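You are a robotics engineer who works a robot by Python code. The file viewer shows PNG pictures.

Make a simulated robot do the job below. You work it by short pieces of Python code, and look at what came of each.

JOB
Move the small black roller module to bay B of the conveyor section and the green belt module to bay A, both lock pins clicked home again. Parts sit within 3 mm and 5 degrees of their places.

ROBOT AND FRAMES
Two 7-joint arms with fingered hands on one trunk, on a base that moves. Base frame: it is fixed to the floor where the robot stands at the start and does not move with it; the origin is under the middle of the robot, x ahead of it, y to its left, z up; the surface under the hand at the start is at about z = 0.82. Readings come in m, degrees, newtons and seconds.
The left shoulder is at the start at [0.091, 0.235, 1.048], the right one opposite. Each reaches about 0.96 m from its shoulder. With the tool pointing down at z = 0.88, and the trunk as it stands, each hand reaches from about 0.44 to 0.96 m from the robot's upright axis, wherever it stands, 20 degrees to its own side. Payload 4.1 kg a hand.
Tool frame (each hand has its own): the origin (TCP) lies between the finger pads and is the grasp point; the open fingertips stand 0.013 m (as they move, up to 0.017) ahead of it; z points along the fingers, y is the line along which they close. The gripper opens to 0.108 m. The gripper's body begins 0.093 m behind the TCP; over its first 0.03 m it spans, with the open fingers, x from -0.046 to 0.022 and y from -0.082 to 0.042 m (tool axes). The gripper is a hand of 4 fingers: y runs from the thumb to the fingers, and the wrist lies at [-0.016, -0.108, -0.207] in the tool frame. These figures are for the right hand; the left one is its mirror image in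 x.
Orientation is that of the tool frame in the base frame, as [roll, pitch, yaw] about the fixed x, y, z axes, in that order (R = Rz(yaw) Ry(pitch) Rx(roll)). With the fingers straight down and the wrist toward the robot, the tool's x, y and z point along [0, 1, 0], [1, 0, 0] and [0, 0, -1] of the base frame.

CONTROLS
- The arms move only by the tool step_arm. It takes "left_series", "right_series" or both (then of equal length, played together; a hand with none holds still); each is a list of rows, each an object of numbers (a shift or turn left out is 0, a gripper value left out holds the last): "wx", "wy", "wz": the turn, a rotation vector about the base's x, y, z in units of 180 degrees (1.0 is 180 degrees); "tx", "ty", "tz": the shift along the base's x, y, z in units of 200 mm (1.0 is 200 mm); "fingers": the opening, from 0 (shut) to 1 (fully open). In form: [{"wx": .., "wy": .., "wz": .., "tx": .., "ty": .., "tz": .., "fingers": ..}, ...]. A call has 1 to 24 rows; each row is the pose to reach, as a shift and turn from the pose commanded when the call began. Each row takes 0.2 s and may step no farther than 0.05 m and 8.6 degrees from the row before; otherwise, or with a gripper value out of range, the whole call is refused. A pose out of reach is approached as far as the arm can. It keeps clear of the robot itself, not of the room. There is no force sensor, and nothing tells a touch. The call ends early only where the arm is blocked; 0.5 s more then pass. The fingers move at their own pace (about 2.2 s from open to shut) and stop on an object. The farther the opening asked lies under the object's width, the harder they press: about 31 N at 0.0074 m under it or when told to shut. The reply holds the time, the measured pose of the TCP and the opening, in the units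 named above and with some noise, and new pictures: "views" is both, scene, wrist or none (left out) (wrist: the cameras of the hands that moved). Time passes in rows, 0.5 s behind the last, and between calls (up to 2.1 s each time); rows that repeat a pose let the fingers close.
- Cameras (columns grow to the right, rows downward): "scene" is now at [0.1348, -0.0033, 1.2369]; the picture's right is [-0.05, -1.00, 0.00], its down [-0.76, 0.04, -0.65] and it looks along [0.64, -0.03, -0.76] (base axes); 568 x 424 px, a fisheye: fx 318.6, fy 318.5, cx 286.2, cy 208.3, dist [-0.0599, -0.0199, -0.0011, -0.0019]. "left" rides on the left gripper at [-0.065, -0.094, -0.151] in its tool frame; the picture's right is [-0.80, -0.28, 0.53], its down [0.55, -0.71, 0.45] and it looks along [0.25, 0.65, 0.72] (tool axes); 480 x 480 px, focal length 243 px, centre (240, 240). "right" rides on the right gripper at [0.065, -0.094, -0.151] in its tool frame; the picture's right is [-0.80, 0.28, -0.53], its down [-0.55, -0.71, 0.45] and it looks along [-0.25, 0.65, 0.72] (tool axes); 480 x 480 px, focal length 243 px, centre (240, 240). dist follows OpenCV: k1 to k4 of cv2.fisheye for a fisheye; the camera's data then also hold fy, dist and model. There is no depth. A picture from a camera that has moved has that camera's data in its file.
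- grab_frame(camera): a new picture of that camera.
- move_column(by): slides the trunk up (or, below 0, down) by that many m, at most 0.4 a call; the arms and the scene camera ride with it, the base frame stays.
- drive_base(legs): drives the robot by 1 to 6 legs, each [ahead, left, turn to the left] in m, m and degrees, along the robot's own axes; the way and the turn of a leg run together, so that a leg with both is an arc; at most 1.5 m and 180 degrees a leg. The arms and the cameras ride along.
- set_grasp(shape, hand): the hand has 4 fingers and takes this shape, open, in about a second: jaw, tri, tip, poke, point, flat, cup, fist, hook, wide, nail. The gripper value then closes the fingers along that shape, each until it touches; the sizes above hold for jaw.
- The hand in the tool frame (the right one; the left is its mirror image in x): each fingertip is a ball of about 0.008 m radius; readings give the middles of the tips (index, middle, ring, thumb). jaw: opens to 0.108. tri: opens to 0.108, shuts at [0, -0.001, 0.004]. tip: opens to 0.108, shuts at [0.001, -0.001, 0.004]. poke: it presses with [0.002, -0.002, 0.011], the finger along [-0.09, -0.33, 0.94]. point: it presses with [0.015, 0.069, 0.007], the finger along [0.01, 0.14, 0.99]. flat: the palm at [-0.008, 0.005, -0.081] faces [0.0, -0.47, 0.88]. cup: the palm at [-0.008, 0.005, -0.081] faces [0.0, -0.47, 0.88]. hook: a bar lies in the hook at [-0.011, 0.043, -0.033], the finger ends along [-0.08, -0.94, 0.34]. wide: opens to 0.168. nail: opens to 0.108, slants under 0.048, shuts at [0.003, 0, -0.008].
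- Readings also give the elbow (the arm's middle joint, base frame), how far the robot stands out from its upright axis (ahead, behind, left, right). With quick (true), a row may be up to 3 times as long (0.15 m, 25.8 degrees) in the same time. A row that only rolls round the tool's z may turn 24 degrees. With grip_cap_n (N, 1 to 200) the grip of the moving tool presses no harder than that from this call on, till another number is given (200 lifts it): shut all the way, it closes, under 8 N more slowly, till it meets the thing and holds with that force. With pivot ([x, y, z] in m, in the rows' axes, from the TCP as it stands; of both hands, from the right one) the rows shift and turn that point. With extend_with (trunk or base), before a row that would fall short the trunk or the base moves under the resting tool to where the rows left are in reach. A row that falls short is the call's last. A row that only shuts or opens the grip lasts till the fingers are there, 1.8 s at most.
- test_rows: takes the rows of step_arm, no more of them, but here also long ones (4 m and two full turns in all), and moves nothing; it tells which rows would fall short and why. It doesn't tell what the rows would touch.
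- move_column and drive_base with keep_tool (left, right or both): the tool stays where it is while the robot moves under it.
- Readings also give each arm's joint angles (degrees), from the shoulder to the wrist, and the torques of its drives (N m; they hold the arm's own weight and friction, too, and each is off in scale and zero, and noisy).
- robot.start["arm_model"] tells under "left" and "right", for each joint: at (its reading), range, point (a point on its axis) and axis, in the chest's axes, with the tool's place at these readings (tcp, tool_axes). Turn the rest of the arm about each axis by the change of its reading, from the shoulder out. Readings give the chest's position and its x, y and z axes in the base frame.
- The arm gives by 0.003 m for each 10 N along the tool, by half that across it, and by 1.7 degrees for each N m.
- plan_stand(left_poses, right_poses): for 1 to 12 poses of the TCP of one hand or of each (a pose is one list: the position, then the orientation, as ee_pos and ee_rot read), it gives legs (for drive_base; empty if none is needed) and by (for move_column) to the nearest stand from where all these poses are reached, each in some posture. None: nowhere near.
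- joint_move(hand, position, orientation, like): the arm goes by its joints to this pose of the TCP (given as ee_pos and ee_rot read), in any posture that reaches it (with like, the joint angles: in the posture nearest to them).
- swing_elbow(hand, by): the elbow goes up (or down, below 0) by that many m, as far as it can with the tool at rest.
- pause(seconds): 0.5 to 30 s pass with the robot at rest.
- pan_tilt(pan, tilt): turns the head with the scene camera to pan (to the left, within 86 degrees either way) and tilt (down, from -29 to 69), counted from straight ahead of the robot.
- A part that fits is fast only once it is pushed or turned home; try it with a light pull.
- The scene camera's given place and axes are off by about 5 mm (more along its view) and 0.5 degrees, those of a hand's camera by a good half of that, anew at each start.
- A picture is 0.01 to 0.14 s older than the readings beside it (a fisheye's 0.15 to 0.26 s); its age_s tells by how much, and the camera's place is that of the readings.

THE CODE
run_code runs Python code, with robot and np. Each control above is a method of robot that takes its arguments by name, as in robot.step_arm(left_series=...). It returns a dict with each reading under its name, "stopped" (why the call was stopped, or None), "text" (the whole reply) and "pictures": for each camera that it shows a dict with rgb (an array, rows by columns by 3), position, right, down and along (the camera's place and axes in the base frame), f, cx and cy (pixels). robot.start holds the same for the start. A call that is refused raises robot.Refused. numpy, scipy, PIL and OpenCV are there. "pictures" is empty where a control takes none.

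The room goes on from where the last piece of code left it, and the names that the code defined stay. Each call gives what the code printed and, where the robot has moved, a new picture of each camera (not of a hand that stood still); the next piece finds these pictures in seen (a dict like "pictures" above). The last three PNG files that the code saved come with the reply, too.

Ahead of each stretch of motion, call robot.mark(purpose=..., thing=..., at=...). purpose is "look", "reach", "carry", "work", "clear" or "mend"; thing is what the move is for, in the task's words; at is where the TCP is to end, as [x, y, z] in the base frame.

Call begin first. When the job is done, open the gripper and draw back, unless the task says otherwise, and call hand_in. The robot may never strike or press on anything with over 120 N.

Request:
begin()

```text
The code runs in /workdir/runs/start0.
clock: 0.0
left_ee_pos: [0.6141, 0.2812, 1.0756]
left_ee_rot: [-179.9, 0.1, 90.0]
left_width: 0.1076
left_shape: jaw
left_fingertips: [[-0.0087, 0.0613, 0.0039], [0.0101, 0.0616, 0.0031], [0.0281, 0.0614, 0.0007], [0.0063, -0.061, 0.0012]]
left_joint angles: [71.4, 66.9, -29.1, 118.8, 74.2, -104.0, 58.5]
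left_joint torques: [17.81, 7.09, 8.51, -1.5, -1.26, 0.39, 0.0]
left_elbow: [0.3449, 0.5219, 1.0782]
right_ee_pos: [0.5778, -0.1488, 1.1496]
right_ee_rot: [-179.8, 0.0, 90.0]
right_width: 0.1078
right_shape: jaw
right_fingertips: [[0.0087, 0.0608, 0.0041], [-0.0104, 0.0614, 0.0032], [-0.0278, 0.063, -0.0004], [-0.0073, -0.0614, 0.0017]]
right_joint angles: [98.5, 59.1, -43.8, 94.3, -101.0, 106.1, -127.0]
right_joint torques: [21.44, 4.21, 9.29, -0.32, 0.55, -0.62, 0.3]
right_elbow: [0.3822, -0.4396, 1.1918]
trunk travel left (down, up): [-0.54, 0.4]
robot x, y, heading: [0.0015, 0.0019, -0.1]
stands out: [0.696, 0.289, 0.602, 0.522]
chest position: [0.0041, 0.001, 1.0332]
chest axes: [[1.0, 0.0, -0.0042], [0.0, 1.0, -0.0004], [0.0042, 0.0004, 1.0]]
head pan, tilt: [-2.8, 49.6]
at 0 s; pictures: scene, right, left
```

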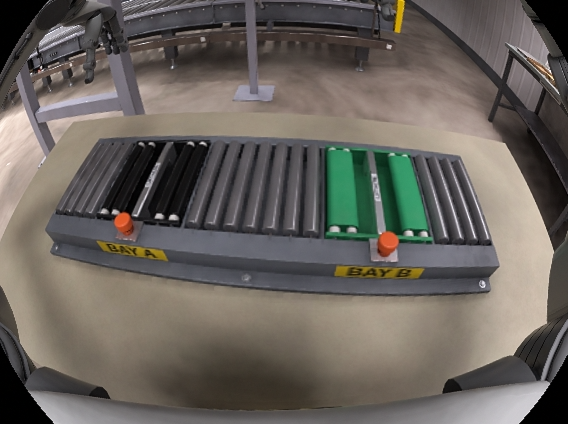

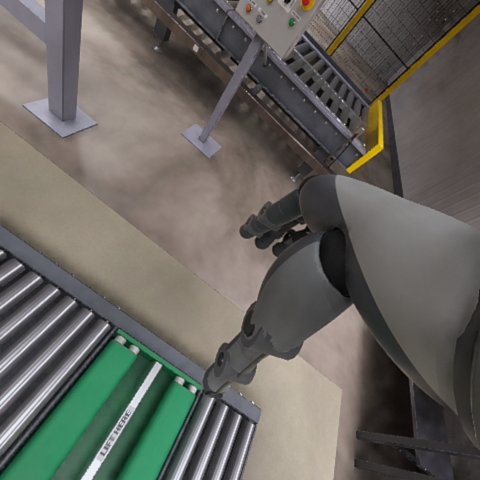

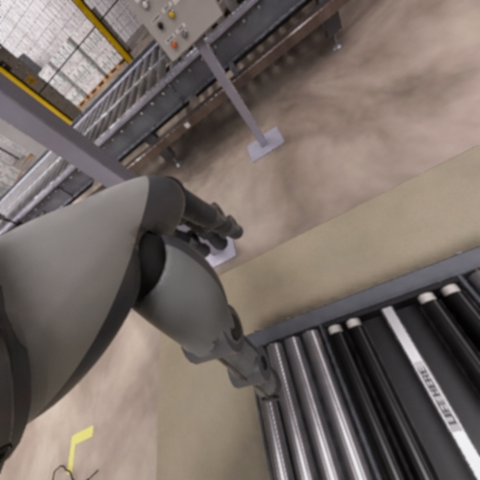

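```python
from PIL import Image
import cv2, json
print(robot.start.keys())
P=robot.start['pictures']
for k,v in P.items():
    print(k,{a:(b if a!='rgb' else b.shape) for a,b in v.items()})
print(robot.start['arm_model'])
im=Image.fromarray(P['scene']['rgb'])
im.crop((30,120,290,300)).resize((1300,900),Image.BICUBIC).save('a.png')
im.crop((280,120,540,300)).resize((1300,900),Image.BICUBIC).save('b.png')
```

```text
dict_keys(['stopped', 'text', 'clock', 'left_ee_pos', 'left_ee_rot', 'left_width', 'left_shape', 'left_fingertips', 'left_joint angles', 'left_joint torques', 'left_elbow', 'right_ee_pos', 'right_ee_rot', 'right_width', 'right_shape', 'right_fingertips', 'right_joint angles', 'right_joint torques', 'right_elbow', 'trunk travel left (down, up)', 'robot x, y, heading', 'stands out', 'chest position', 'chest axes', 'head pan, tilt', 'pictures', 'arm_model'])
scene {'position': array([ 0.1348, -0.0033,  1.2369]), 'right': array([-4.850e-02, -9.988e-01,  6.000e-04]), 'down': array([-0.7629,  0.0366, -0.6455]), 'along': array([ 0.6448, -0.0318, -0.7637]), 'f': 318.6, 'cx': 286.2, 'cy': 208.3, 'fy': 318.5, 'dist': array([-0.0599, -0.0199, -0.0011, -0.0019]), 'model': 'fisheye', 'age_s': 0.217, 'rgb': (424, 568, 3)}
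right {'position': array([ 0.4843, -0.083 ,  1.3007]), 'right': array([ 0.2845, -0.7968,  0.5332]), 'down': array([-0.7045, -0.5509, -0.4474]), 'along': array([ 0.6502, -0.2483, -0.7181]), 'f': 242.7, 'cx': 240.0, 'cy': 240.0, 'age_s': 0.019, 'rgb': (480, 480, 3)}
left {'position': array([0.5216, 0.216 , 1.2266]), 'right': array([-0.2851, -0.7978, -0.5313]), 'down': array([-0.7054,  0.5499, -0.4473]), 'along': array([ 0.649 ,  0.2473, -0.7195]), 'f': 242.7, 'cx': 240.0, 'cy': 240.0, 'age_s': 0.015, 'rgb': (480, 480, 3)}
{'left': {'at': [71.42, 66.9, -29.1, 118.75, 74.23, -104.03, 58.49], 'range': [[-66.0, 170.0], [-23.0, 147.0], [-147.0, 147.0], [2.0, 144.0], [-164.0, 164.0], [-115.0, 115.0], [-172.0, 172.0]], 'point': [[0.0657, 0.1652, 0.0007], [0.0862, 0.2344, 0.0149], [0.1566, 0.3251, 0.0186], [0.3406, 0.5206, 0.0455], [0.3941, 0.4473, 0.1082], [0.4955, 0.2957, 0.2543], [0.529, 0.2957, 0.2106]], 'axis': [[0.0012, -0.9552, -0.2959], [0.3148, -0.2805, 0.9068], [-0.6128, -0.7896, -0.0316], [0.4803, -0.3404, -0.8084], [-0.2555, 0.8274, -0.5002], [-0.677, -0.5224, -0.5184], [-0.6077, -0.0005, 0.7941]], 'slides': [False, False, False, False, False, False, False], 'tcp': [0.6053, 0.2796, 0.0481], 'tool_axes': [[-0.0001, 1.0, 0.0005], [1.0, 0.0001, 0.0074], [0.0074, 0.0005, -1.0]]}, 'right': {'at': [98.53, 59.08, -43.79, 94.32, -100.97, 106.09, -127.04], 'range': [[-66.0, 170.0], [-23.0, 147.0], [-147.0, 147.0], [2.0, 144.0], [-164.0, 164.0], [-115.0, 115.0], [-172.0, 172.0]], 'point': [[0.0657, -0.1661, 0.0005], [0.0871, -0.2323, 0.0244], [0.1715, -0.3019, 0.0595], [0.3794, -0.4413, 0.1603], [0.4341, -0.3776, 0.2318], [0.4581, -0.1663, 0.3287], [0.4915, -0.1662, 0.285]], 'axis': [[-0.0012, -0.9555, 0.2951], [0.1524, -0.2918, -0.9443], [0.7349, -0.6054, 0.3057], [-0.5825, -0.3326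, 0.7417], [0.291, 0.7667, 0.5723], [-0.6343, 0.6025, -0.4845], [0.6075, 0.0008, -0.7943]], 'slides': [False, False, False, False, False, False, False], 'tcp': [0.5678, -0.1499, 0.1225], 'tool_axes': [[-0.0004, 1.0, 0.0007], [1.0, 0.0004, 0.0071], [0.0071, 0.0007, -1.0]]}}
at 0 s; pictures: a.png, b.png
```

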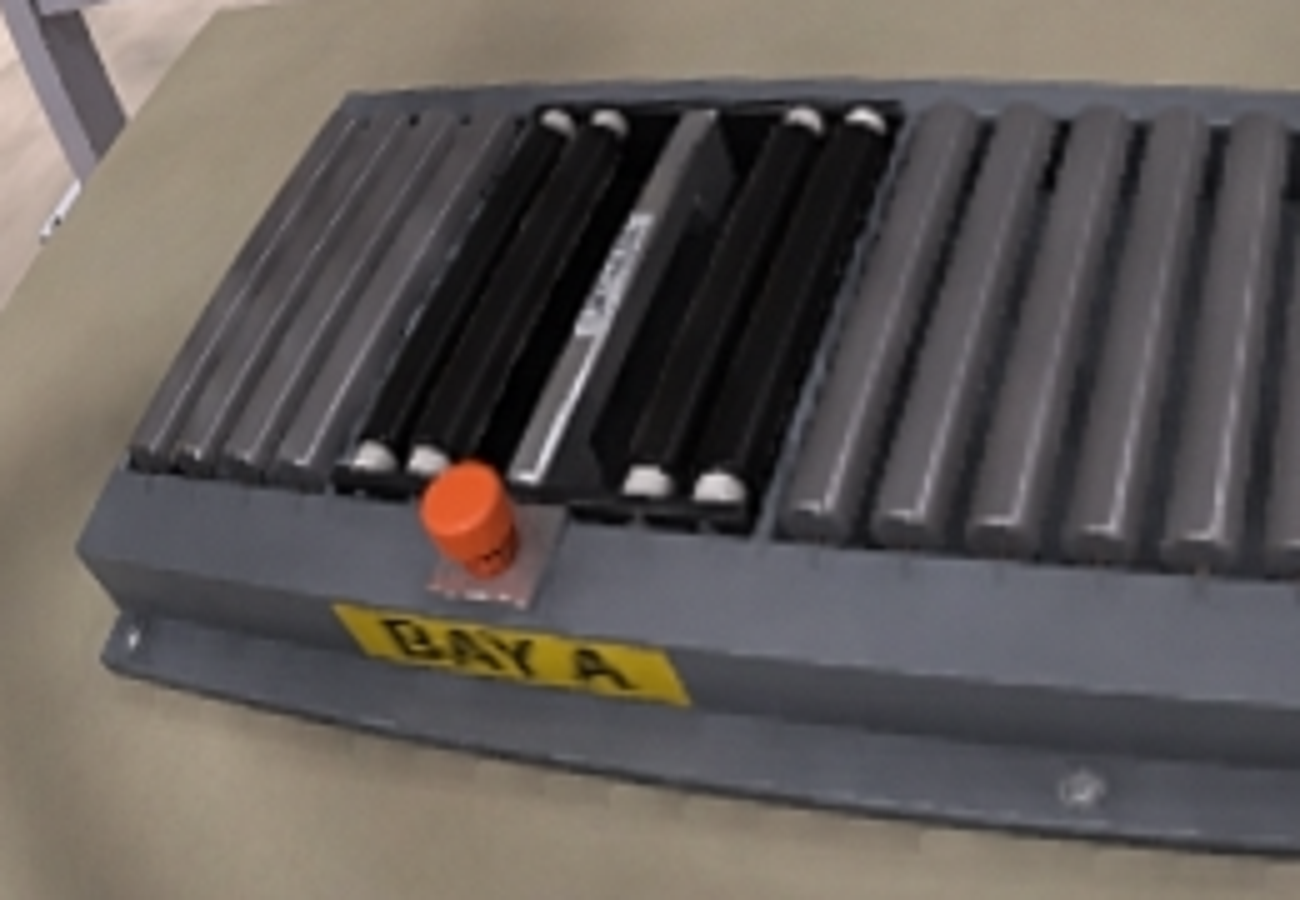

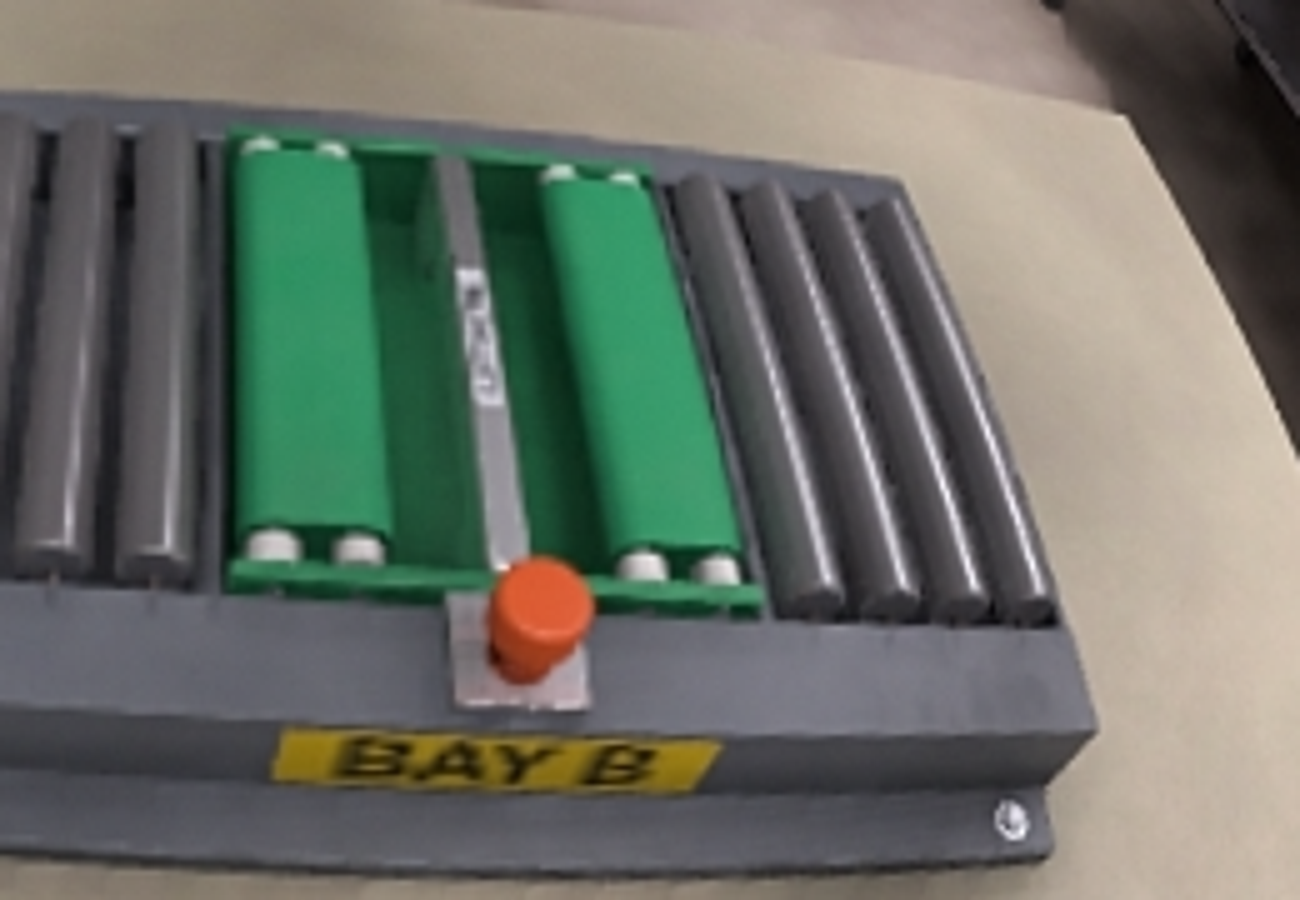

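```python
from scipy.spatial.transform import Rotation as Rot
def avg(cam,n=6):
    fs=[robot.grab_frame(camera=cam)['pictures'][cam] for i in range(n)]
    d=dict(fs[-1]); d['rgb']=np.mean([f['rgb'].astype(float) for f in fs],0).round().astype(np.uint8)
    for k in ('position','right','down','along'): d[k]=np.mean([f[k] for f in fs],0)
    return d
def ray(c,u,v):
    x=(u-c['cx'])/c['f']; y=(v-c['cy'])/c.get('fy',c['f'])
    if c.get('model')=='fisheye':
        p=cv2.fisheye.undistortPoints(np.array([[[x,y]]],float),np.eye(3),np.array(c['dist'],float))[0,0]; x,y=p
    d=x*np.array(c['right'])+y*np.array(c['down'])+np.array(c['along'])
    return np.array(c['position']),d/np.linalg.norm(d)
def proj(c,P):
    P=np.atleast_2d(P)-c['position']
    X=P@c['right'];Y=P@c['down'];Z=P@c['along']
    if c.get('model')=='fisheye':
        r=np.hypot(X,Y); th=np.arctan2(r,Z); k=c['dist']
        td=th*(1+k[0]*th**2+k[1]*th**4+k[2]*th**6+k[3]*th**8)
        x=X/np.maximum(r,1e-9)*td;y=Y/np.maximum(r,1e-9)*td
    else: x=X/Z;y=Y/Z
    return np.c_[c['cx']+c['f']*x,c['cy']+c.get('fy',c['f'])*y]
def onz(c,u,v,z):
    o,d=ray(c,u,v); return o+d*(z-o[2])/d[2]
def tri(*obs):
    A=np.zeros((3,3));b=np.zeros(3)
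    for c,u,v in obs:
        o,d=ray(c,u,v);M=np.eye(3)-np.outer(d,d);A+=M;b+=M@o
    p=np.linalg.solve(A,b)
    return p,[np.round(proj(c,p)[0]-[u,v],1) for c,u,v in obs]
def crop(c,box,s,name,gamma=1,grid=20,pts=None):
    a=c['rgb'] if isinstance(c,dict) else c
    a=(255*(a/255.)**gamma).astype(np.uint8)
    x0,y0,x1,y1=box
    b=np.array(Image.fromarray(a).crop(box).resize(((x1-x0)*s,(y1-y0)*s),Image.BICUBIC)).copy()
    if grid:
        for x in range((x0//grid+1)*grid,x1,grid):
            X=int((x-x0+.5)*s);cv2.line(b,(X,0),(X,10),(255,255,0),1);cv2.putText(b,str(x),(X-12,22),0,.4,(255,255,0),1)
        for y in range((y0//grid+1)*grid,y1,grid):
            Y=int((y-y0+.5)*s);cv2.line(b,(0,Y),(10,Y),(255,255,0),1);cv2.putText(b,str(y),(12,Y+4),0,.4,(255,255,0),1)
    if pts is not None:
        for u,v in pts:
            cv2.drawMarker(b,(int((u-x0+.5)*s),int((v-y0+.5)*s)),(0,255,255),cv2.MARKER_CROSS,9,1)
    Image.fromarray(b).save(name)
def ortho(c,z,xr,yr,res,name=None,gamma=1):
    xs=np.arange(xr[1],xr[0],-res);ys=np.arange(yr[1],yr[0],-res)
    X,Y=np.meshgrid(xs,ys,indexing='ij')
    uv=proj(c,np.c_[X.ravel(),Y.ravel(),np.full(X.size,z)]).reshape(*X.shape,2).astype(np.float32)
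    a=(255*(c['rgb']/255.)**gamma).astype(np.uint8)
    b=cv2.remap(a,uv[...,0],uv[...,1],cv2.INTER_CUBIC)
    for x in np.arange(np.ceil(xr[0]/.05)*.05,xr[1],.05):
        r=int(round((xr[1]-x)/res));cv2.line(b,(0,r),(12,r),(255,255,0),1);cv2.putText(b,'%.2f'%x,(14,r+4),0,.4,(255,255,0),1)
    for y in np.arange(np.ceil(yr[0]/.05)*.05,yr[1],.05):
        r=int(round((yr[1]-y)/res));cv2.line(b,(r,0),(r,12),(255,255,0),1);cv2.putText(b,'%.2f'%y,(r-14,24),0,.4,(255,255,0),1)
    if name: Image.fromarray(b).save(name)
    return b
S0=avg('scene',10);L0=avg('left');R0=avg('right')
crop(S0,(90,190,170,270),12,'a.png',.8,10)
crop(S0,(345,210,425,290),12,'b.png',.8,10)
ortho(S0,0.88,(0.2,0.8),(-0.5,0.6),0.0008,'c.png',.8);
```

```text
at 0 s; pictures: a.png, b.png, c.png
```

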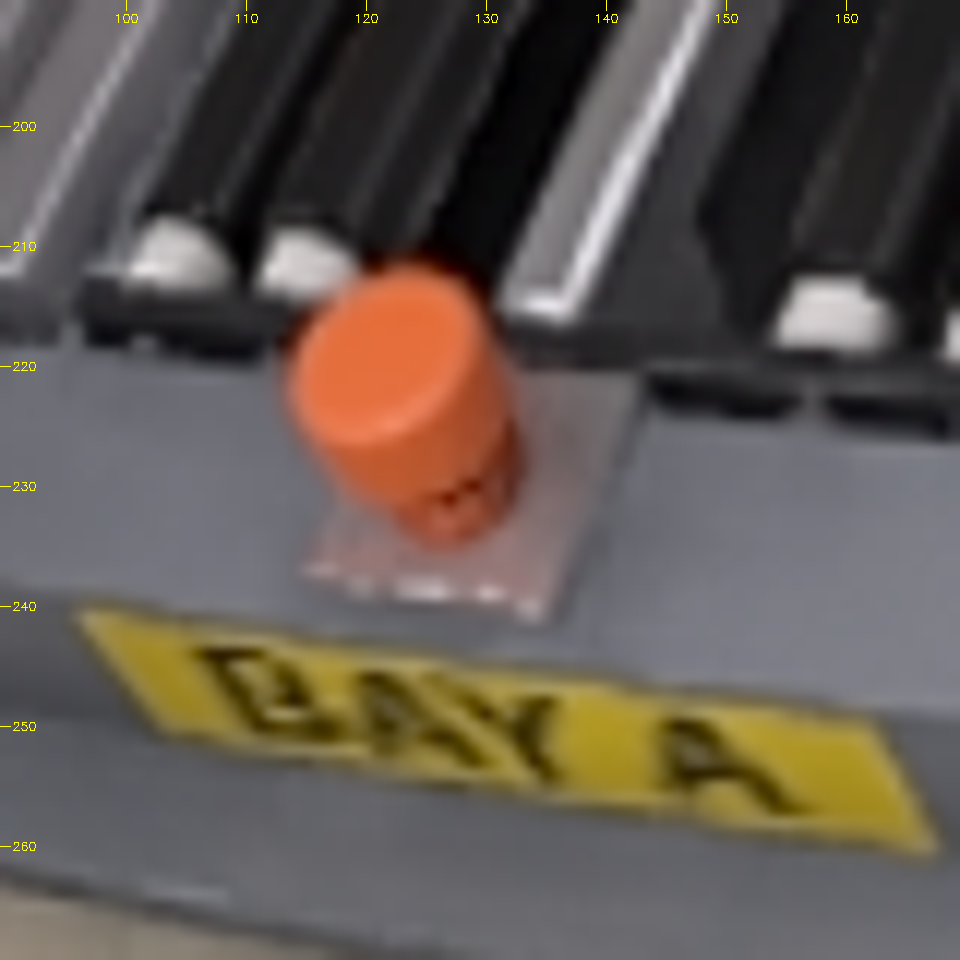

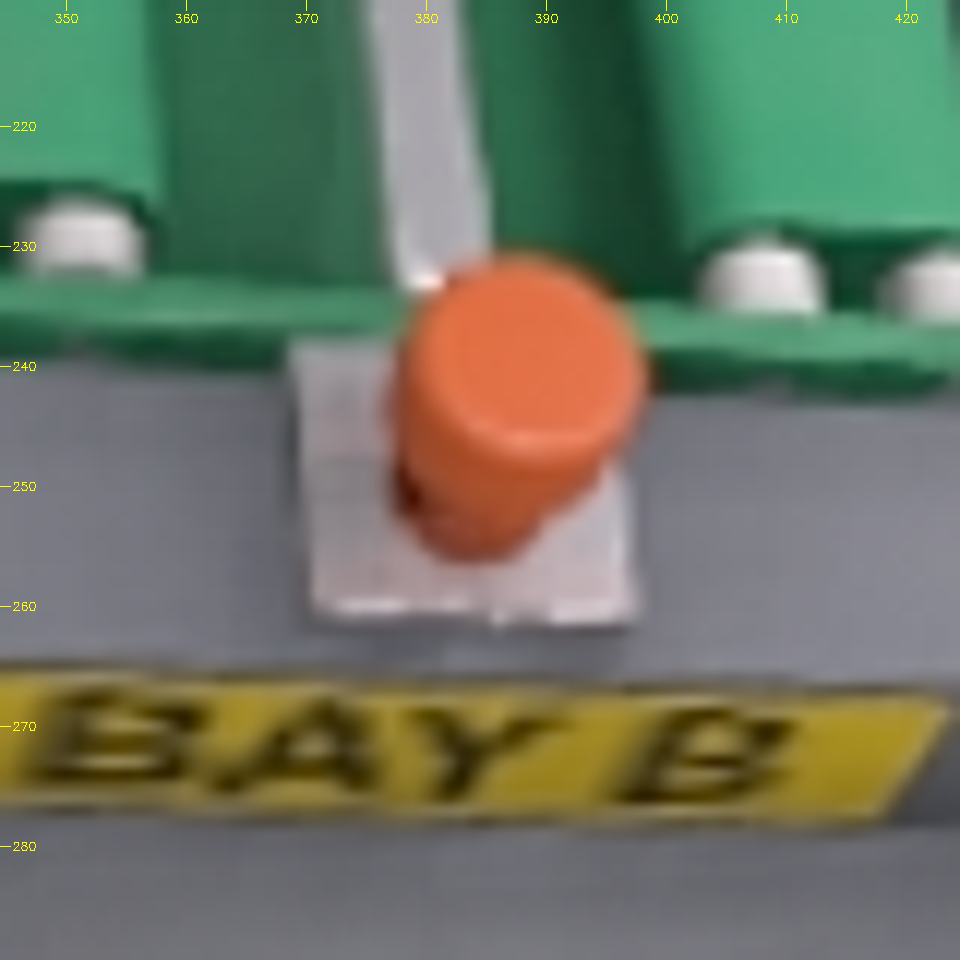

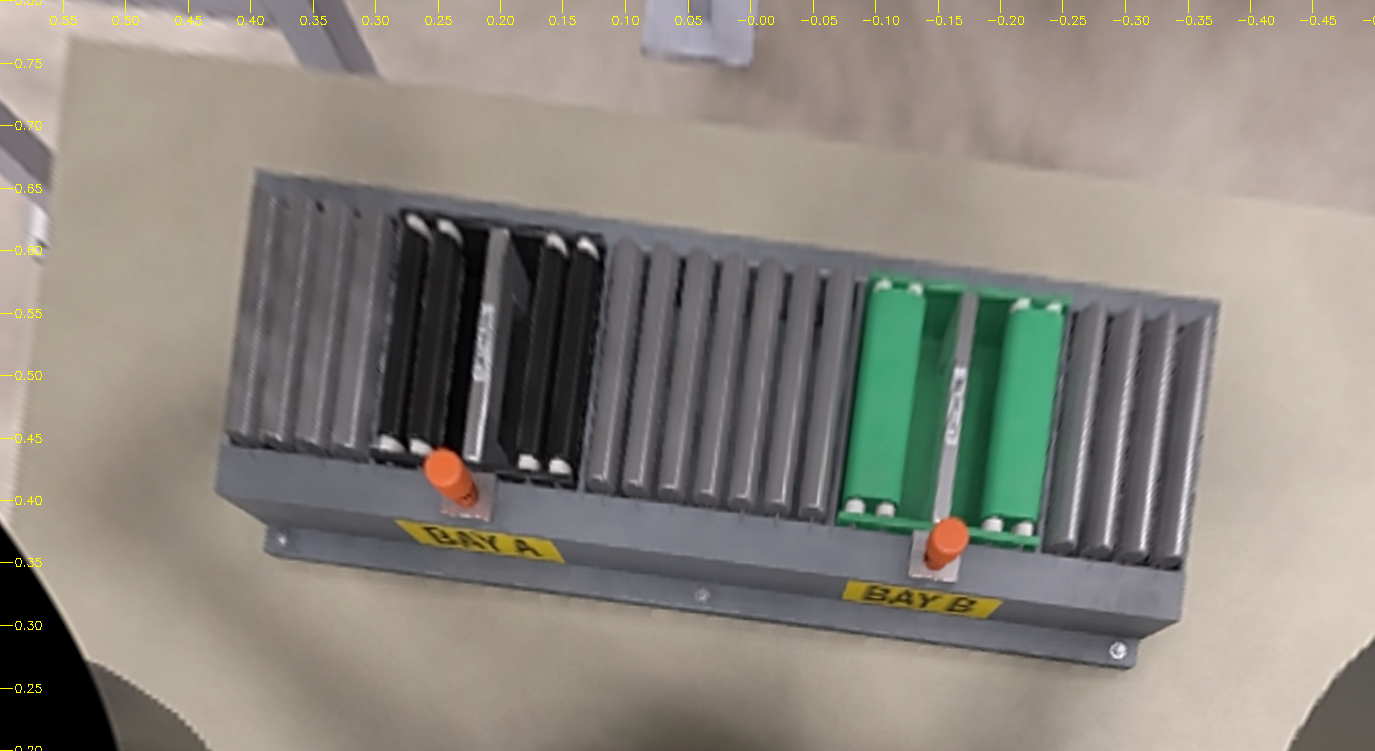

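```python
crop(R0,(60,300,280,480),5,'a.png',.9,10)
crop(L0,(250,250,480,480),5,'b.png',.8,10)
crop(S0,(310,135,480,245),7,'c.png',.8,10)
```

```text
at 0 s; pictures: a.png, b.png, c.png
```

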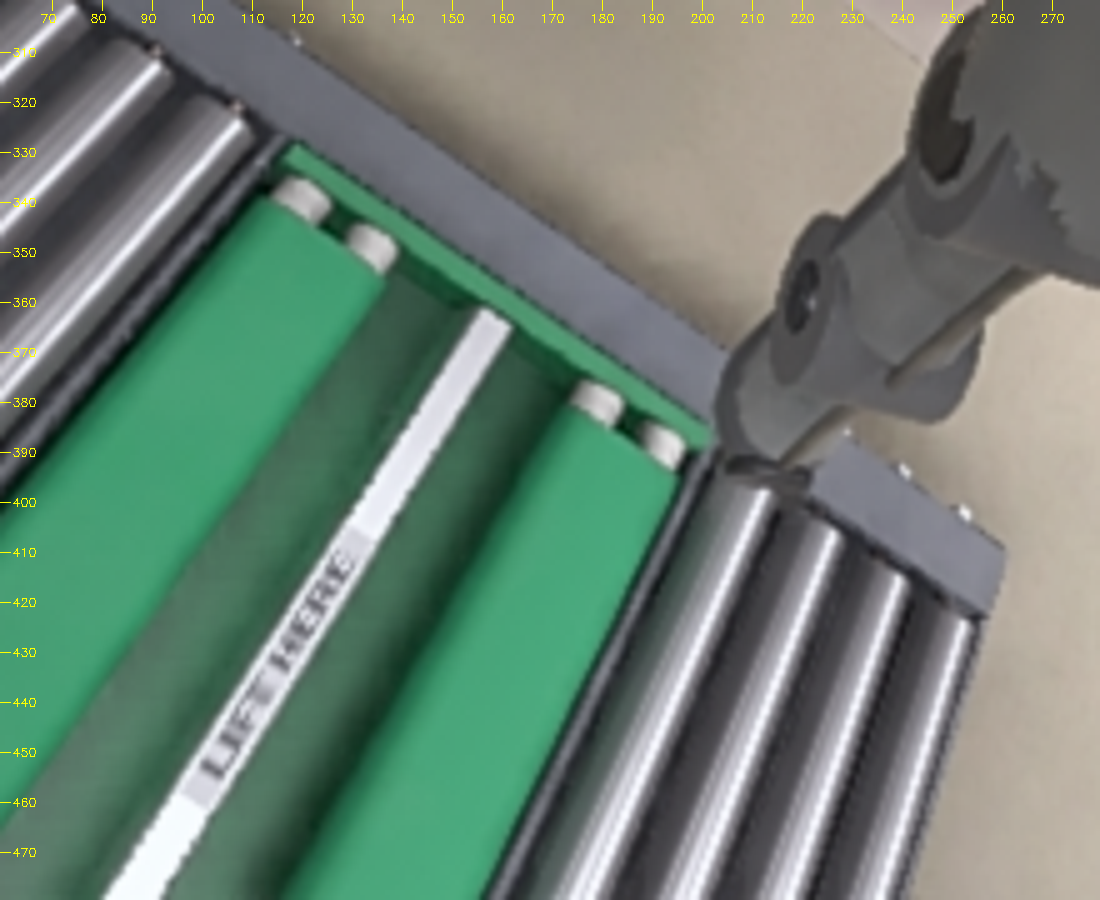

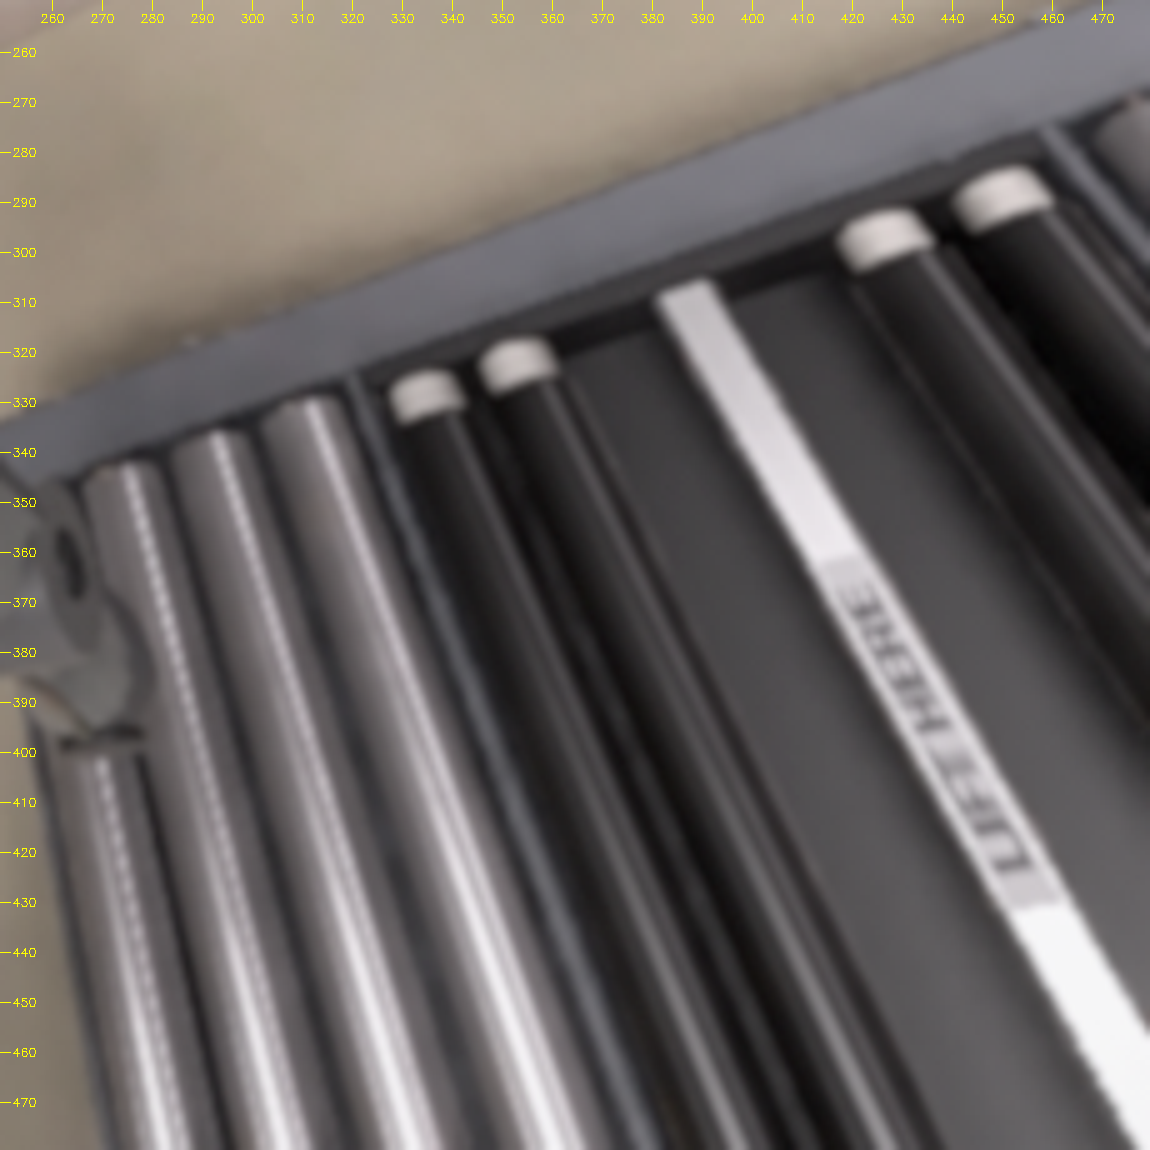

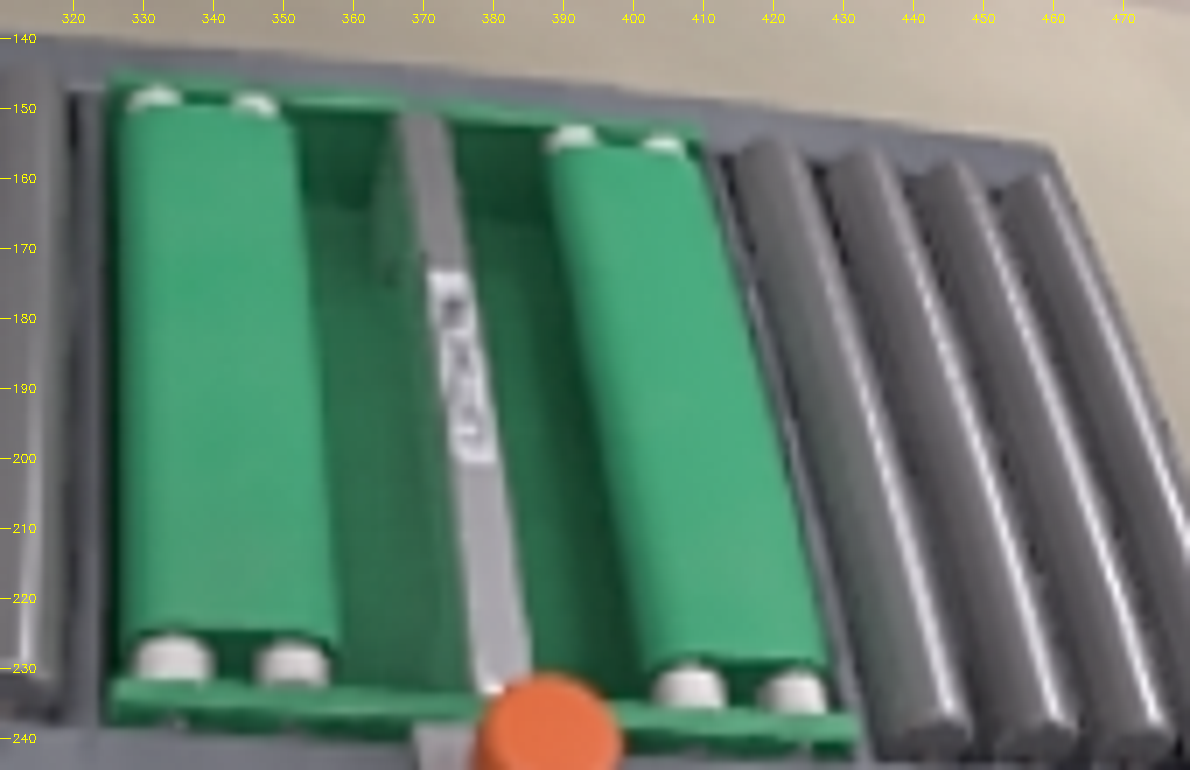

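```python
crop(S0,(60,125,230,235),7,'a.png',.6,10)
crop(S0,(30,200,530,310),3,'b.png',.8,20)
```

```text
at 0 s; pictures: a.png, b.png
```

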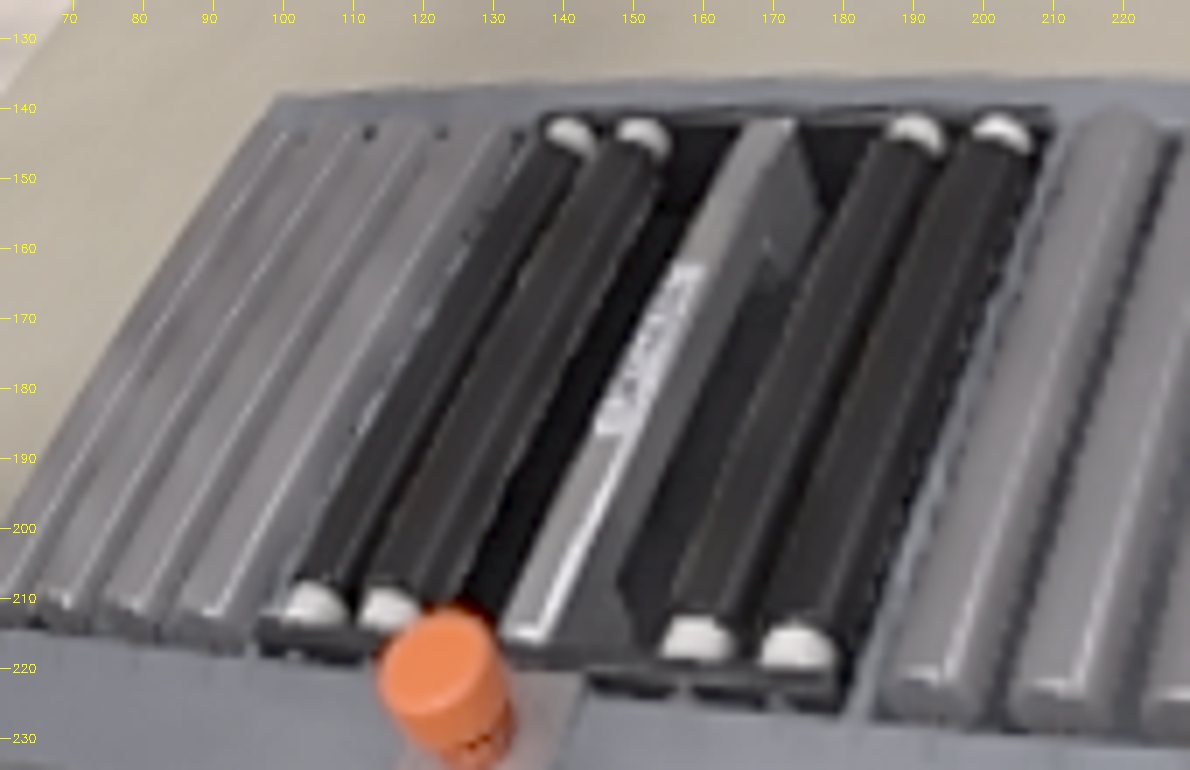

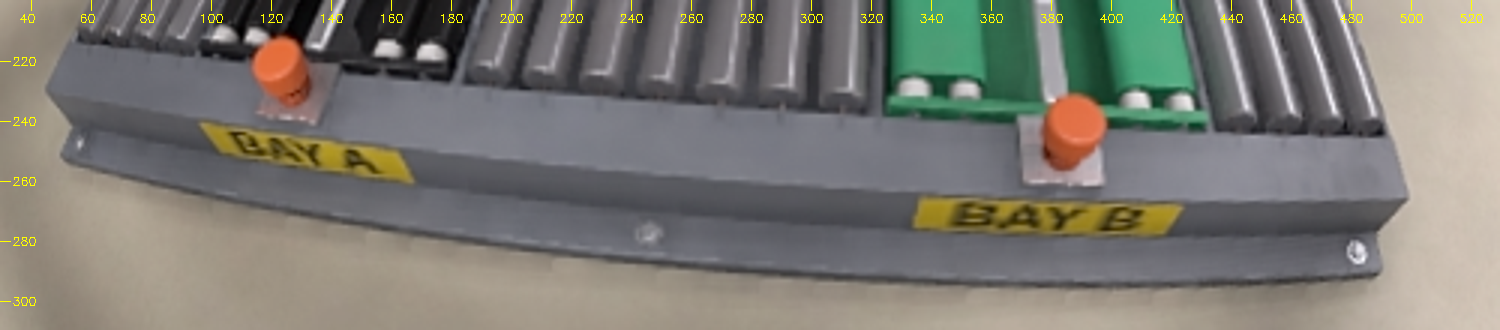

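```python
np.set_printoptions(precision=4,suppress=True,linewidth=150)
def px(box,s,X,Y): return (box[0]+X/s-.5,box[1]+Y/s-.5)
bR=(60,300);bL=(250,250);bS1=(310,135);bS2=(60,125)
pairs={'G bar far':((R0,*px(bR,5,497,317)),(S0,*px(bS1,7,420,115))),
'G label far':((R0,*px(bR,5,363,534)),(S0,*px(bS1,7,446,271))),
'G label near':((R0,*px(bR,5,193,803)),(S0,*px(bS1,7,475,463))),
'G corner FL':((R0,*px(bR,5,295,143)),(S0,*px(bS1,7,108,72))),
'frame FR':((R0,*px(bR,5,1006,548)),(S0,*px(bS1,7,1052,146))),
'K bar far':((L0,*px(bL,5,683,288)),(S0,*px(bS2,7,772,120))),
'K label far':((L0,*px(bL,5,835,560)),(S0,*px(bS2,7,690,265))),
'K label near':((L0,*px(bL,5,1036,908)),(S0,*px(bS2,7,608,435))),
'K cap3':((L0,*px(bL,5,886,236)),(S0,*px(bS2,7,915,130))),
'K cap1':((L0,*px(bL,5,427,393)),(S0,*px(bS2,7,570,133))),
}
for k,v in pairs.items(): print(k,*tri(*v))
for z in (.87,.88,.89):
  print(z)
  for n,(u,v) in dict(nearL=(45.5,229),nearR=(498.5,265.5),farL=(99,138),farR=(459.8,155.4),tabA1=(114.5,237.5),tabA2=(134.5,241),tabA3=(143,220.7),tabB1=(370.5,260.8),tabB2=(397.5,261.5),tabB0=(368.5,238)).items(): print(n,onz(S0,u,v,z))
for n,(u,v) in dict(baseL=(50,252.5),baseR=(489.5,290.5),bolt1=(55.5,247.3),bolt2=(245.5,277),bolt3=(481.5,283)).items(): print(n,onz(S0,u,v,.82))
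for z in (.90,.91,.92,.93):
    print(z,onz(S0,121.7,219,z),onz(S0,388.3,239.3,z))
```

```text
G bar far [ 0.5582 -0.1764  0.8858] [array([-1.6, -1.3]), array([1.7, 0. ])]
G label far [ 0.4985 -0.1684  0.8874] [array([-2.1, -1.7]), array([ 2.1, -0. ])]
G label near [ 0.4403 -0.1613  0.8851] [array([-2.2, -1.9]), array([ 2.2, -0. ])]
G corner FL [ 0.5763 -0.0976  0.885 ] [array([-1.8, -1.5]), array([1.9, 0.2])]
frame FR [ 0.5636 -0.382   0.8773] [array([-0.9, -0.7]), array([ 0.8, -0.2])]
K bar far [0.6025 0.1934 0.8914] [array([-0.3,  0.7]), array([ 0.4, -0.3])]
K label far [0.5435 0.2022 0.8918] [array([-0.4,  0.7]), array([ 0.4, -0.2])]
K label near [0.486  0.2099 0.8901] [array([-0.5,  1.1]), array([ 0.6, -0.3])]
K cap3 [0.5938 0.1512 0.8898] [array([-0.1,  0.2]), array([ 0.1, -0.1])]
K cap1 [0.6081 0.2584 0.8903] [array([-0.3,  0.6]), array([ 0.4, -0.2])]
0.87
nearL [0.4153 0.4376 0.87  ]
nearR [ 0.3088 -0.3514  0.87  ]
farL [0.6802 0.4073 0.87  ]
farR [ 0.5715 -0.3871  0.87  ]
tabA1 [0.3972 0.2556 0.87  ]
tabA2 [0.3905 0.2155 0.87  ]
tabA3 [0.4297 0.2097 0.87  ]
tabB1 [ 0.3449 -0.1294  0.87  ]
tabB2 [ 0.34  -0.169  0.87 ]
tabB0 [ 0.383  -0.1341  0.87  ]
0.88
nearL [0.4076 0.4256 0.88  ]
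nearR [ 0.3041 -0.3419  0.88  ]
farL [0.6653 0.3961 0.88  ]
farR [ 0.5596 -0.3767  0.88  ]
tabA1 [0.39   0.2486 0.88  ]
tabA2 [0.3835 0.2095 0.88  ]
tabA3 [0.4217 0.2039 0.88  ]
tabB1 [ 0.3392 -0.126   0.88  ]
tabB2 [ 0.3344 -0.1645  0.88  ]
tabB0 [ 0.3763 -0.1305  0.88  ]
0.89
nearL [0.4    0.4135 0.89  ]
nearR [ 0.2993 -0.3324  0.89  ]
farL [0.6504 0.385  0.89  ]
farR [ 0.5477 -0.3662  0.89  ]
tabA1 [0.3829 0.2415 0.89  ]
tabA2 [0.3765 0.2036 0.89  ]
tabA3 [0.4137 0.1981 0.89  ]
tabB1 [ 0.3334 -0.1225  0.89  ]
tabB2 [ 0.3288 -0.16    0.89  ]
tabB0 [ 0.3695 -0.127   0.89  ]
baseL [0.3947 0.4524 0.82  ]
baseR [ 0.2882 -0.3556  0.82  ]
bolt1 [0.4077 0.4402 0.82  ]
bolt2 [0.3566 0.046  0.82  ]
bolt3 [ 0.3056 -0.3427  0.82  ]
0.9 [0.41   0.2315 0.9   ] [ 0.3586 -0.1509  0.9   ]
0.91 [0.4019 0.2246 0.91  ] [ 0.3519 -0.1465  0.91  ]
0.92 [0.3937 0.2176 0.92  ] [ 0.3453 -0.1421  0.92  ]
0.93 [0.3855 0.2106 0.93  ] [ 0.3386 -0.1377  0.93  ]
at 0 s; pictures: none, as the robot has not moved
```

```python
pinA=np.array([.402,.2246,.90]);pinB=np.array([.352,-.1465,.90])
barA=np.array([.515,.206,.878]);barB=np.array([.466,-.164,.878])
def pose(p,yaw,dz=0): return [float(p[0]),float(p[1]),float(p[2]+dz),180,0,yaw]
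for yl,yr in ((-7.7,172.3),(40,135),(82,82)):
    Lp=[pose(pinA,yl),pose(pinA,yl,.08),pose(barA,-7.7),pose(barA,-7.7,.12),pose(barB,-7.7),pose(barB,-7.7,.12)]
    Rp=[pose(pinB,yr),pose(pinB,yr,.08),pose(barB,172.3),pose(barB,172.3,.12),pose(barA,172.3),pose(barA,172.3,.12)]
    r=robot.plan_stand(left_poses=Lp,right_poses=Rp);print(yl,yr,r['text'])
for nm,pp in (('pinA',pinA),('pinB',pinB),('barA',barA),('barB',barB)):
    print(nm,'L',robot.plan_stand(left_poses=[pose(pp,-7.7)])['text'])
    print(nm,'R',robot.plan_stand(right_poses=[pose(pp,172.3)])['text'])
```

```text
-7.7 172.3 legs: []
by: 0.0
40 135 legs: [[0.0, 0.075, 0.0]]
by: 0.2
82 82 legs: [[0.0, -0.075, 0.0]]
by: 0.1
pinA L legs: []
by: 0.0
pinA R legs: []
by: 0.0
pinB L legs: []
by: 0.0
pinB R legs: []
by: 0.0
barA L legs: []
by: 0.0
barA R legs: []
by: 0.0
barB L legs: []
by: 0.0
barB R legs: []
by: 0.0
at 0 s; pictures: scene
```

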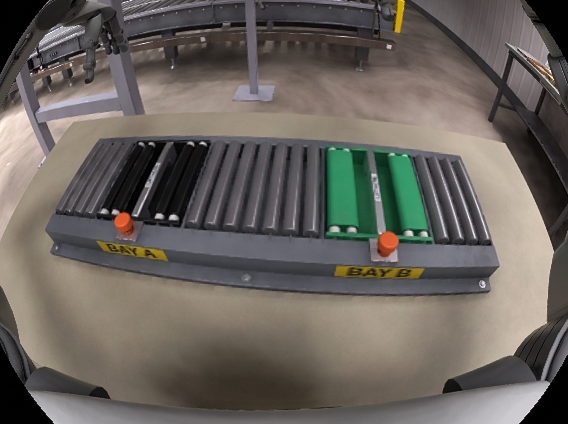

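```python
from scipy.spatial.transform import Slerp
def RR(rpy): return Rot.from_euler('xyz',rpy,degrees=True)
def Rd(yaw): return RR([180,0,yaw])
st=robot.start
cmd={h:[np.array(st[h+'_ee_pos'],float),RR([180,0,90]),1.0] for h in ('left','right')}
last=st
def row(h,p,R,f=None,base=None):
    p0,R0=(base or cmd[h])[:2]
    t=(np.array(p)-p0)/.2; w=(R*R0.inv()).as_rotvec()/np.pi
    d=dict(tx=t[0],ty=t[1],tz=t[2],wx=w[0],wy=w[1],wz=w[2])
    if f is not None: d['fingers']=f
    return {k:float(v) for k,v in d.items()}
def test(h,wps):
    r=robot.test_rows(**{h+'_series':[row(h,p,R) for p,R in wps]}); return r['text']
up=lambda p,d:np.array(p)+[0,0,d]
print(test('left',[(up(pinA,.1),Rd(-7.7)),(pinA,Rd(-7.7)),(up(pinA,.08),Rd(-7.7)),(up(barA,.08),Rd(-7.7)),(barA,Rd(-7.7)),(up(barA,.12),Rd(-7.7)),(up(barB,.12),Rd(-7.7)),(barB,Rd(-7.7)),(up(barB,.08),Rd(-7.7)),(up(pinA,.08),Rd(-7.7))]))
print(test('right',[(up(pinB,.1),Rd(172.3)),(pinB,Rd(172.3)),(up(pinB,.08),Rd(172.3)),(up(barB,.08),Rd(172.3)),(barB,Rd(172.3)),(up(barB,.12),Rd(172.3)),(up(barB,.12)+[0,-.25,0],Rd(172.3)),(up(barA,.12),Rd(172.3)),(barA,Rd(172.3)),(up(barA,.08),Rd(172.3)),(up(pinB,.08),Rd(172.3))]))
```

```text
every row is in reach
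left fingertips at the last pose, as now bent (base frame): [[0.384, 0.164, 0.977], [0.403, 0.161, 0.977], [0.42, 0.158, 0.981], [0.416, 0.283, 0.979]]
right hand would fall short: row 2, 3, 4, 5, 6, 7, 8, 9, 10, 11 (row 2: joint 6, 7 at its end (1 is at the shoulder); short by 0.086 m and 0.0 degrees; another posture of the arm reaches the last pose; with extend_with the robot looks for a place from which the rows are in reach)
right fingertips at the last pose, as now bent (base frame): [[0.35, -0.085, 0.978], [0.369, -0.087, 0.978], [0.386, -0.089, 0.982], [0.349, -0.208, 0.98]]
at 0 s; pictures: scene
```

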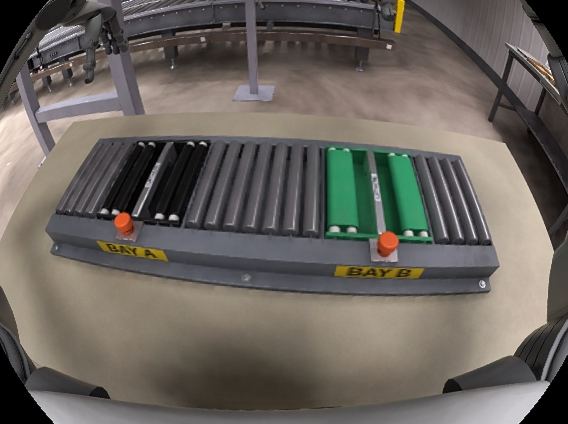

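```python
from scipy.optimize import least_squares
AM=st['arm_model']
def fk(h,q,chest=None):
    m=AM[h];R=np.eye(3);t=np.zeros(3);pts=[]
    for i in range(7):
        a=np.array(m['axis'][i]);a/=np.linalg.norm(a);p=np.array(m['point'][i])
        pts.append(R@p+t)
        Ri=Rot.from_rotvec(a*np.radians(q[i]-m['at'][i])).as_matrix()
        t=R@(p-Ri@p)+t;R=R@Ri
    C=np.array(st['chest axes']).T; c=np.array(st['chest position']) if chest is None else chest
    return c+C@(R@np.array(m['tcp'])+t),C@R@np.array(m['tool_axes']).T,[c+C@p for p in pts]
def ik(h,p,R,q0,chest=None,w=1e-3):
    rg=np.array(AM[h]['range']);mid=rg.mean(1);half=(rg[:,1]-rg[:,0])/2
    def f(q):
        P,M,_=fk(h,q,chest)
        return np.r_[(P-p)*10,Rot.from_matrix(M@R.as_matrix().T).as_rotvec()*2,w*20*((q-mid)/half)**5]
    s=least_squares(f,np.clip(q0,rg[:,0]+.1,rg[:,1]-.1),bounds=(rg[:,0],rg[:,1]),x_scale=50,max_nfev=60)
    return s.x,np.linalg.norm(s.fun[:3])/10,(np.minimum(s.x-rg[:,0],rg[:,1]-s.x)).min()
qR=np.array(AM['right']['at']);qL=np.array(AM['left']['at'])
qR2=qR+[0,0,0,0,180,-212,180]
c0=np.array(st['chest position'])
for dc in ([0,0,0],[0,0,.15],[-.12,0,0],[-.12,0,.15]):
  print('chest',dc)
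  for h,q0,yaw,nm in (('right',qR,172.3,'cur'),('right',qR2,172.3,'flip'),('left',qL,-7.7,'cur')):
    for n,p in (('pin',pinB if h=='right' else pinA),('barB',barB),('barA',barA)):
        q,e,m=ik(h,p,Rd(yaw),q0,c0+dc)
        print(h,nm,n,q.round(0),round(e,4),round(m),fk(h,q,c0+dc)[2][3].round(2))
```

```text
chest [0, 0, 0]
right cur pin [  45.   34.   -3.  137.  -88.  115. -172.] 0.0203 0 [ 0.37 -0.41  0.84]
right cur barB [ 136.   65. -147.  130.  -96.    2. -172.] 0.0298 0 [ 0.29 -0.43  1.32]
right cur barA [  96.   25.  -77.   88.  -90.   49. -172.] 0.0095 0 [ 0.47 -0.24  1.11]
right flip pin [  39.   33.    3.  144.  109. -115.   13.] 0.0292 0 [ 0.34 -0.41  0.81]
right flip barB [ 47.  66. -28. 137.  99. -74.  -6.] 0.0 7 [ 0.3  -0.55  0.97]
right flip barA [ 90.  24. -72. 106.  80. -55.  21.] 0.0 38 [ 0.48 -0.24  1.07]
left cur pin [ 40.  78. -16. 139. 121. -76. -28.] 0.0 5 [0.23 0.59 1.01]
left cur barB [ 86.  29. -68. 114.  88. -58.   5.] 0.0 30 [0.47 0.28 1.05]
left cur barA [ 58.  71. -41. 121. 116. -74. -37.] 0.0 23 [0.31 0.55 1.03]
chest [0, 0, 0.15]
right cur pin [ 115.   61. -137.  136. -132.    4. -142.] 0.0 8 [ 0.36 -0.44  1.39]
right cur barB [ 117.   50. -144.  117. -146.  -13. -124.] 0.0 3 [ 0.39 -0.38  1.39]
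right cur barA [  95.   19.  -99.   84.  -90.   27. -172.] 0.007 0 [ 0.47 -0.2   1.23]
right flip pin [  14.   22.   -6.  144.   78. -115.  -15.] 0.0261 0 [ 0.2  -0.38  0.85]
right flip barB [ 30.  58. -36. 134.  79. -70. -15.] 0.0 10 [ 0.26 -0.54  1.02]
right flip barA [ 73.  18. -76. 102.  63. -53.  17.] 0.0 41 [ 0.46 -0.24  1.09]
left cur pin [ 22.  66. -22. 139.  97. -75. -35.] 0.0 5 [0.2  0.58 1.05]
left cur barB [ 70.  23. -74. 111.  71. -55.   1.] 0.0 33 [0.45 0.28 1.08]
left cur barA [ 46.  65. -49. 119. 102. -65. -44.] 0.0 25 [0.3  0.55 1.1 ]
chest [-0.12, 0, 0]
right cur pin [ 139.   63. -147.  130.  -92.    1. -172.] 0.0305 0 [ 0.17 -0.42  1.33]
right cur barB [ 132.   47. -147.   98. -163.  -38.  -93.] 0.0 0 [ 0.24 -0.33  1.32]
right cur barA [ 100.   24.  -86.   76.  -90.   39. -172.] 0.0253 0 [ 0.35 -0.22  1.13]
right flip pin [ 53.  66. -31. 136. 100. -73.  -4.] 0.0 8 [ 0.2  -0.54  0.99]
right flip barB [ 65.  64. -49. 114. 105. -67. -22.] 0.0 30 [ 0.23 -0.52  1.03]
right flip barA [ 89.  17. -66.  79.  91. -60.  -5.] 0.0 40 [ 0.35 -0.21  1.05]
left cur pin [ 60.  73. -39. 118. 120. -77. -39.] 0.0 26 [0.18 0.56 1.04]
left cur barB [ 85.  23. -62.  90.  97. -65. -17.] 0.0 46 [0.35 0.25 1.04]
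left cur barA [ 70.  60. -51.  94. 117. -79. -50.] 0.0 36 [0.26 0.49 1.04]
chest [-0.12, 0, 0.15]
right cur pin [ 121.   49. -144.  117. -146.  -14. -120.] 0.0 3 [ 0.27 -0.36  1.41]
right cur barB [ 114.   41. -145.   94. -153.  -29. -111.] 0.0 2 [ 0.3  -0.33  1.37]
right cur barA [  97.   17. -104.   71.  -90.   21. -172.] 0.0221 0 [ 0.35 -0.19  1.23]
right flip pin [ 34.  56. -35. 134.  79. -72. -12.] 0.0 10 [ 0.16 -0.52  1.02]
right flip barB [ 52.  59. -54. 112.  92. -59. -27.] 0.0 32 [ 0.22 -0.51  1.1 ]
right flip barA [ 78.  13. -73.  75.  82. -50.  -8.] 0.0 36 [ 0.34 -0.2   1.11]
left cur pin [ 47.  67. -46. 118. 106. -67. -46.] 0.0 26 [0.17 0.55 1.12]
left cur barB [ 73.  19. -68.  86.  87. -57. -22.] 0.0 42 [0.34 0.25 1.1 ]
left cur barA [ 57.  54. -53.  92. 107. -72. -57.] 0.0 43 [0.25 0.48 1.1 ]
at 0 s; pictures: none, as the robot has not moved
```

```python
def upd(r):
    global last
    last=r
    return r
def show(r,hs=('left','right')):
    print('stopped:',r['stopped'],'t',r['clock'])
    for h in hs:
        print(h,r[h+'_ee_pos'],r[h+'_ee_rot'],'w',r[h+'_width'],'\n   q',r[h+'_joint angles'],'\n   tq',r[h+'_joint torques'],'\n   tips',r[h+'_fingertips'])
robot.mark(purpose='reach',thing='lock pins of bay A and bay B',at=[0.352,-0.146,1.02])
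r=upd(robot.drive_base(legs=[[-0.13,0.08,-7.7]]))
print(r['text'])
```

```text
clock: 2.0
left_ee_pos: [0.5204, 0.2854, 1.075]
left_ee_rot: [-180.0, 0.1, 82.4]
left_width: 0.1076
left_shape: jaw
left_fingertips: [[-0.0087, 0.0613, 0.0039], [0.0101, 0.0616, 0.0031], [0.0281, 0.0614, 0.0007], [0.0063, -0.061, 0.0012]]
left_joint angles: [71.4, 66.9, -29.1, 118.7, 74.3, -104.0, 58.5]
left_joint torques: [18.34, 6.65, 9.21, -2.21, -1.14, 0.31, 0.05]
left_elbow: [0.2845, 0.5605, 1.0768]
right_ee_pos: [0.4277, -0.136, 1.1501]
right_ee_rot: [-179.7, 0.0, 82.4]
right_width: 0.1078
right_shape: jaw
right_fingertips: [[0.0087, 0.0608, 0.0041], [-0.0104, 0.0614, 0.0032], [-0.0278, 0.063, -0.0004], [-0.0073, -0.0614, 0.0017]]
right_joint angles: [98.6, 59.0, -43.8, 94.2, -101.0, 106.1, -127.1]
right_joint torques: [21.2, 3.91, 8.86, -1.31, 0.63, -0.45, 0.13]
right_elbow: [0.1981, -0.3996, 1.1888]
trunk travel left (down, up): [-0.54, 0.4]
robot x, y, heading: [-0.125, 0.0884, -7.6]
stands out: [0.697, 0.289, 0.602, 0.522]
chest position: [-0.1204, 0.0893, 1.0334]
chest axes: [[0.9912, -0.1322, -0.0046], [0.1322, 0.9912, -0.0004], [0.0046, -0.0003, 1.0]]
head pan, tilt: [-2.8, 49.6]
at 2 s; pictures: scene, right, left
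```

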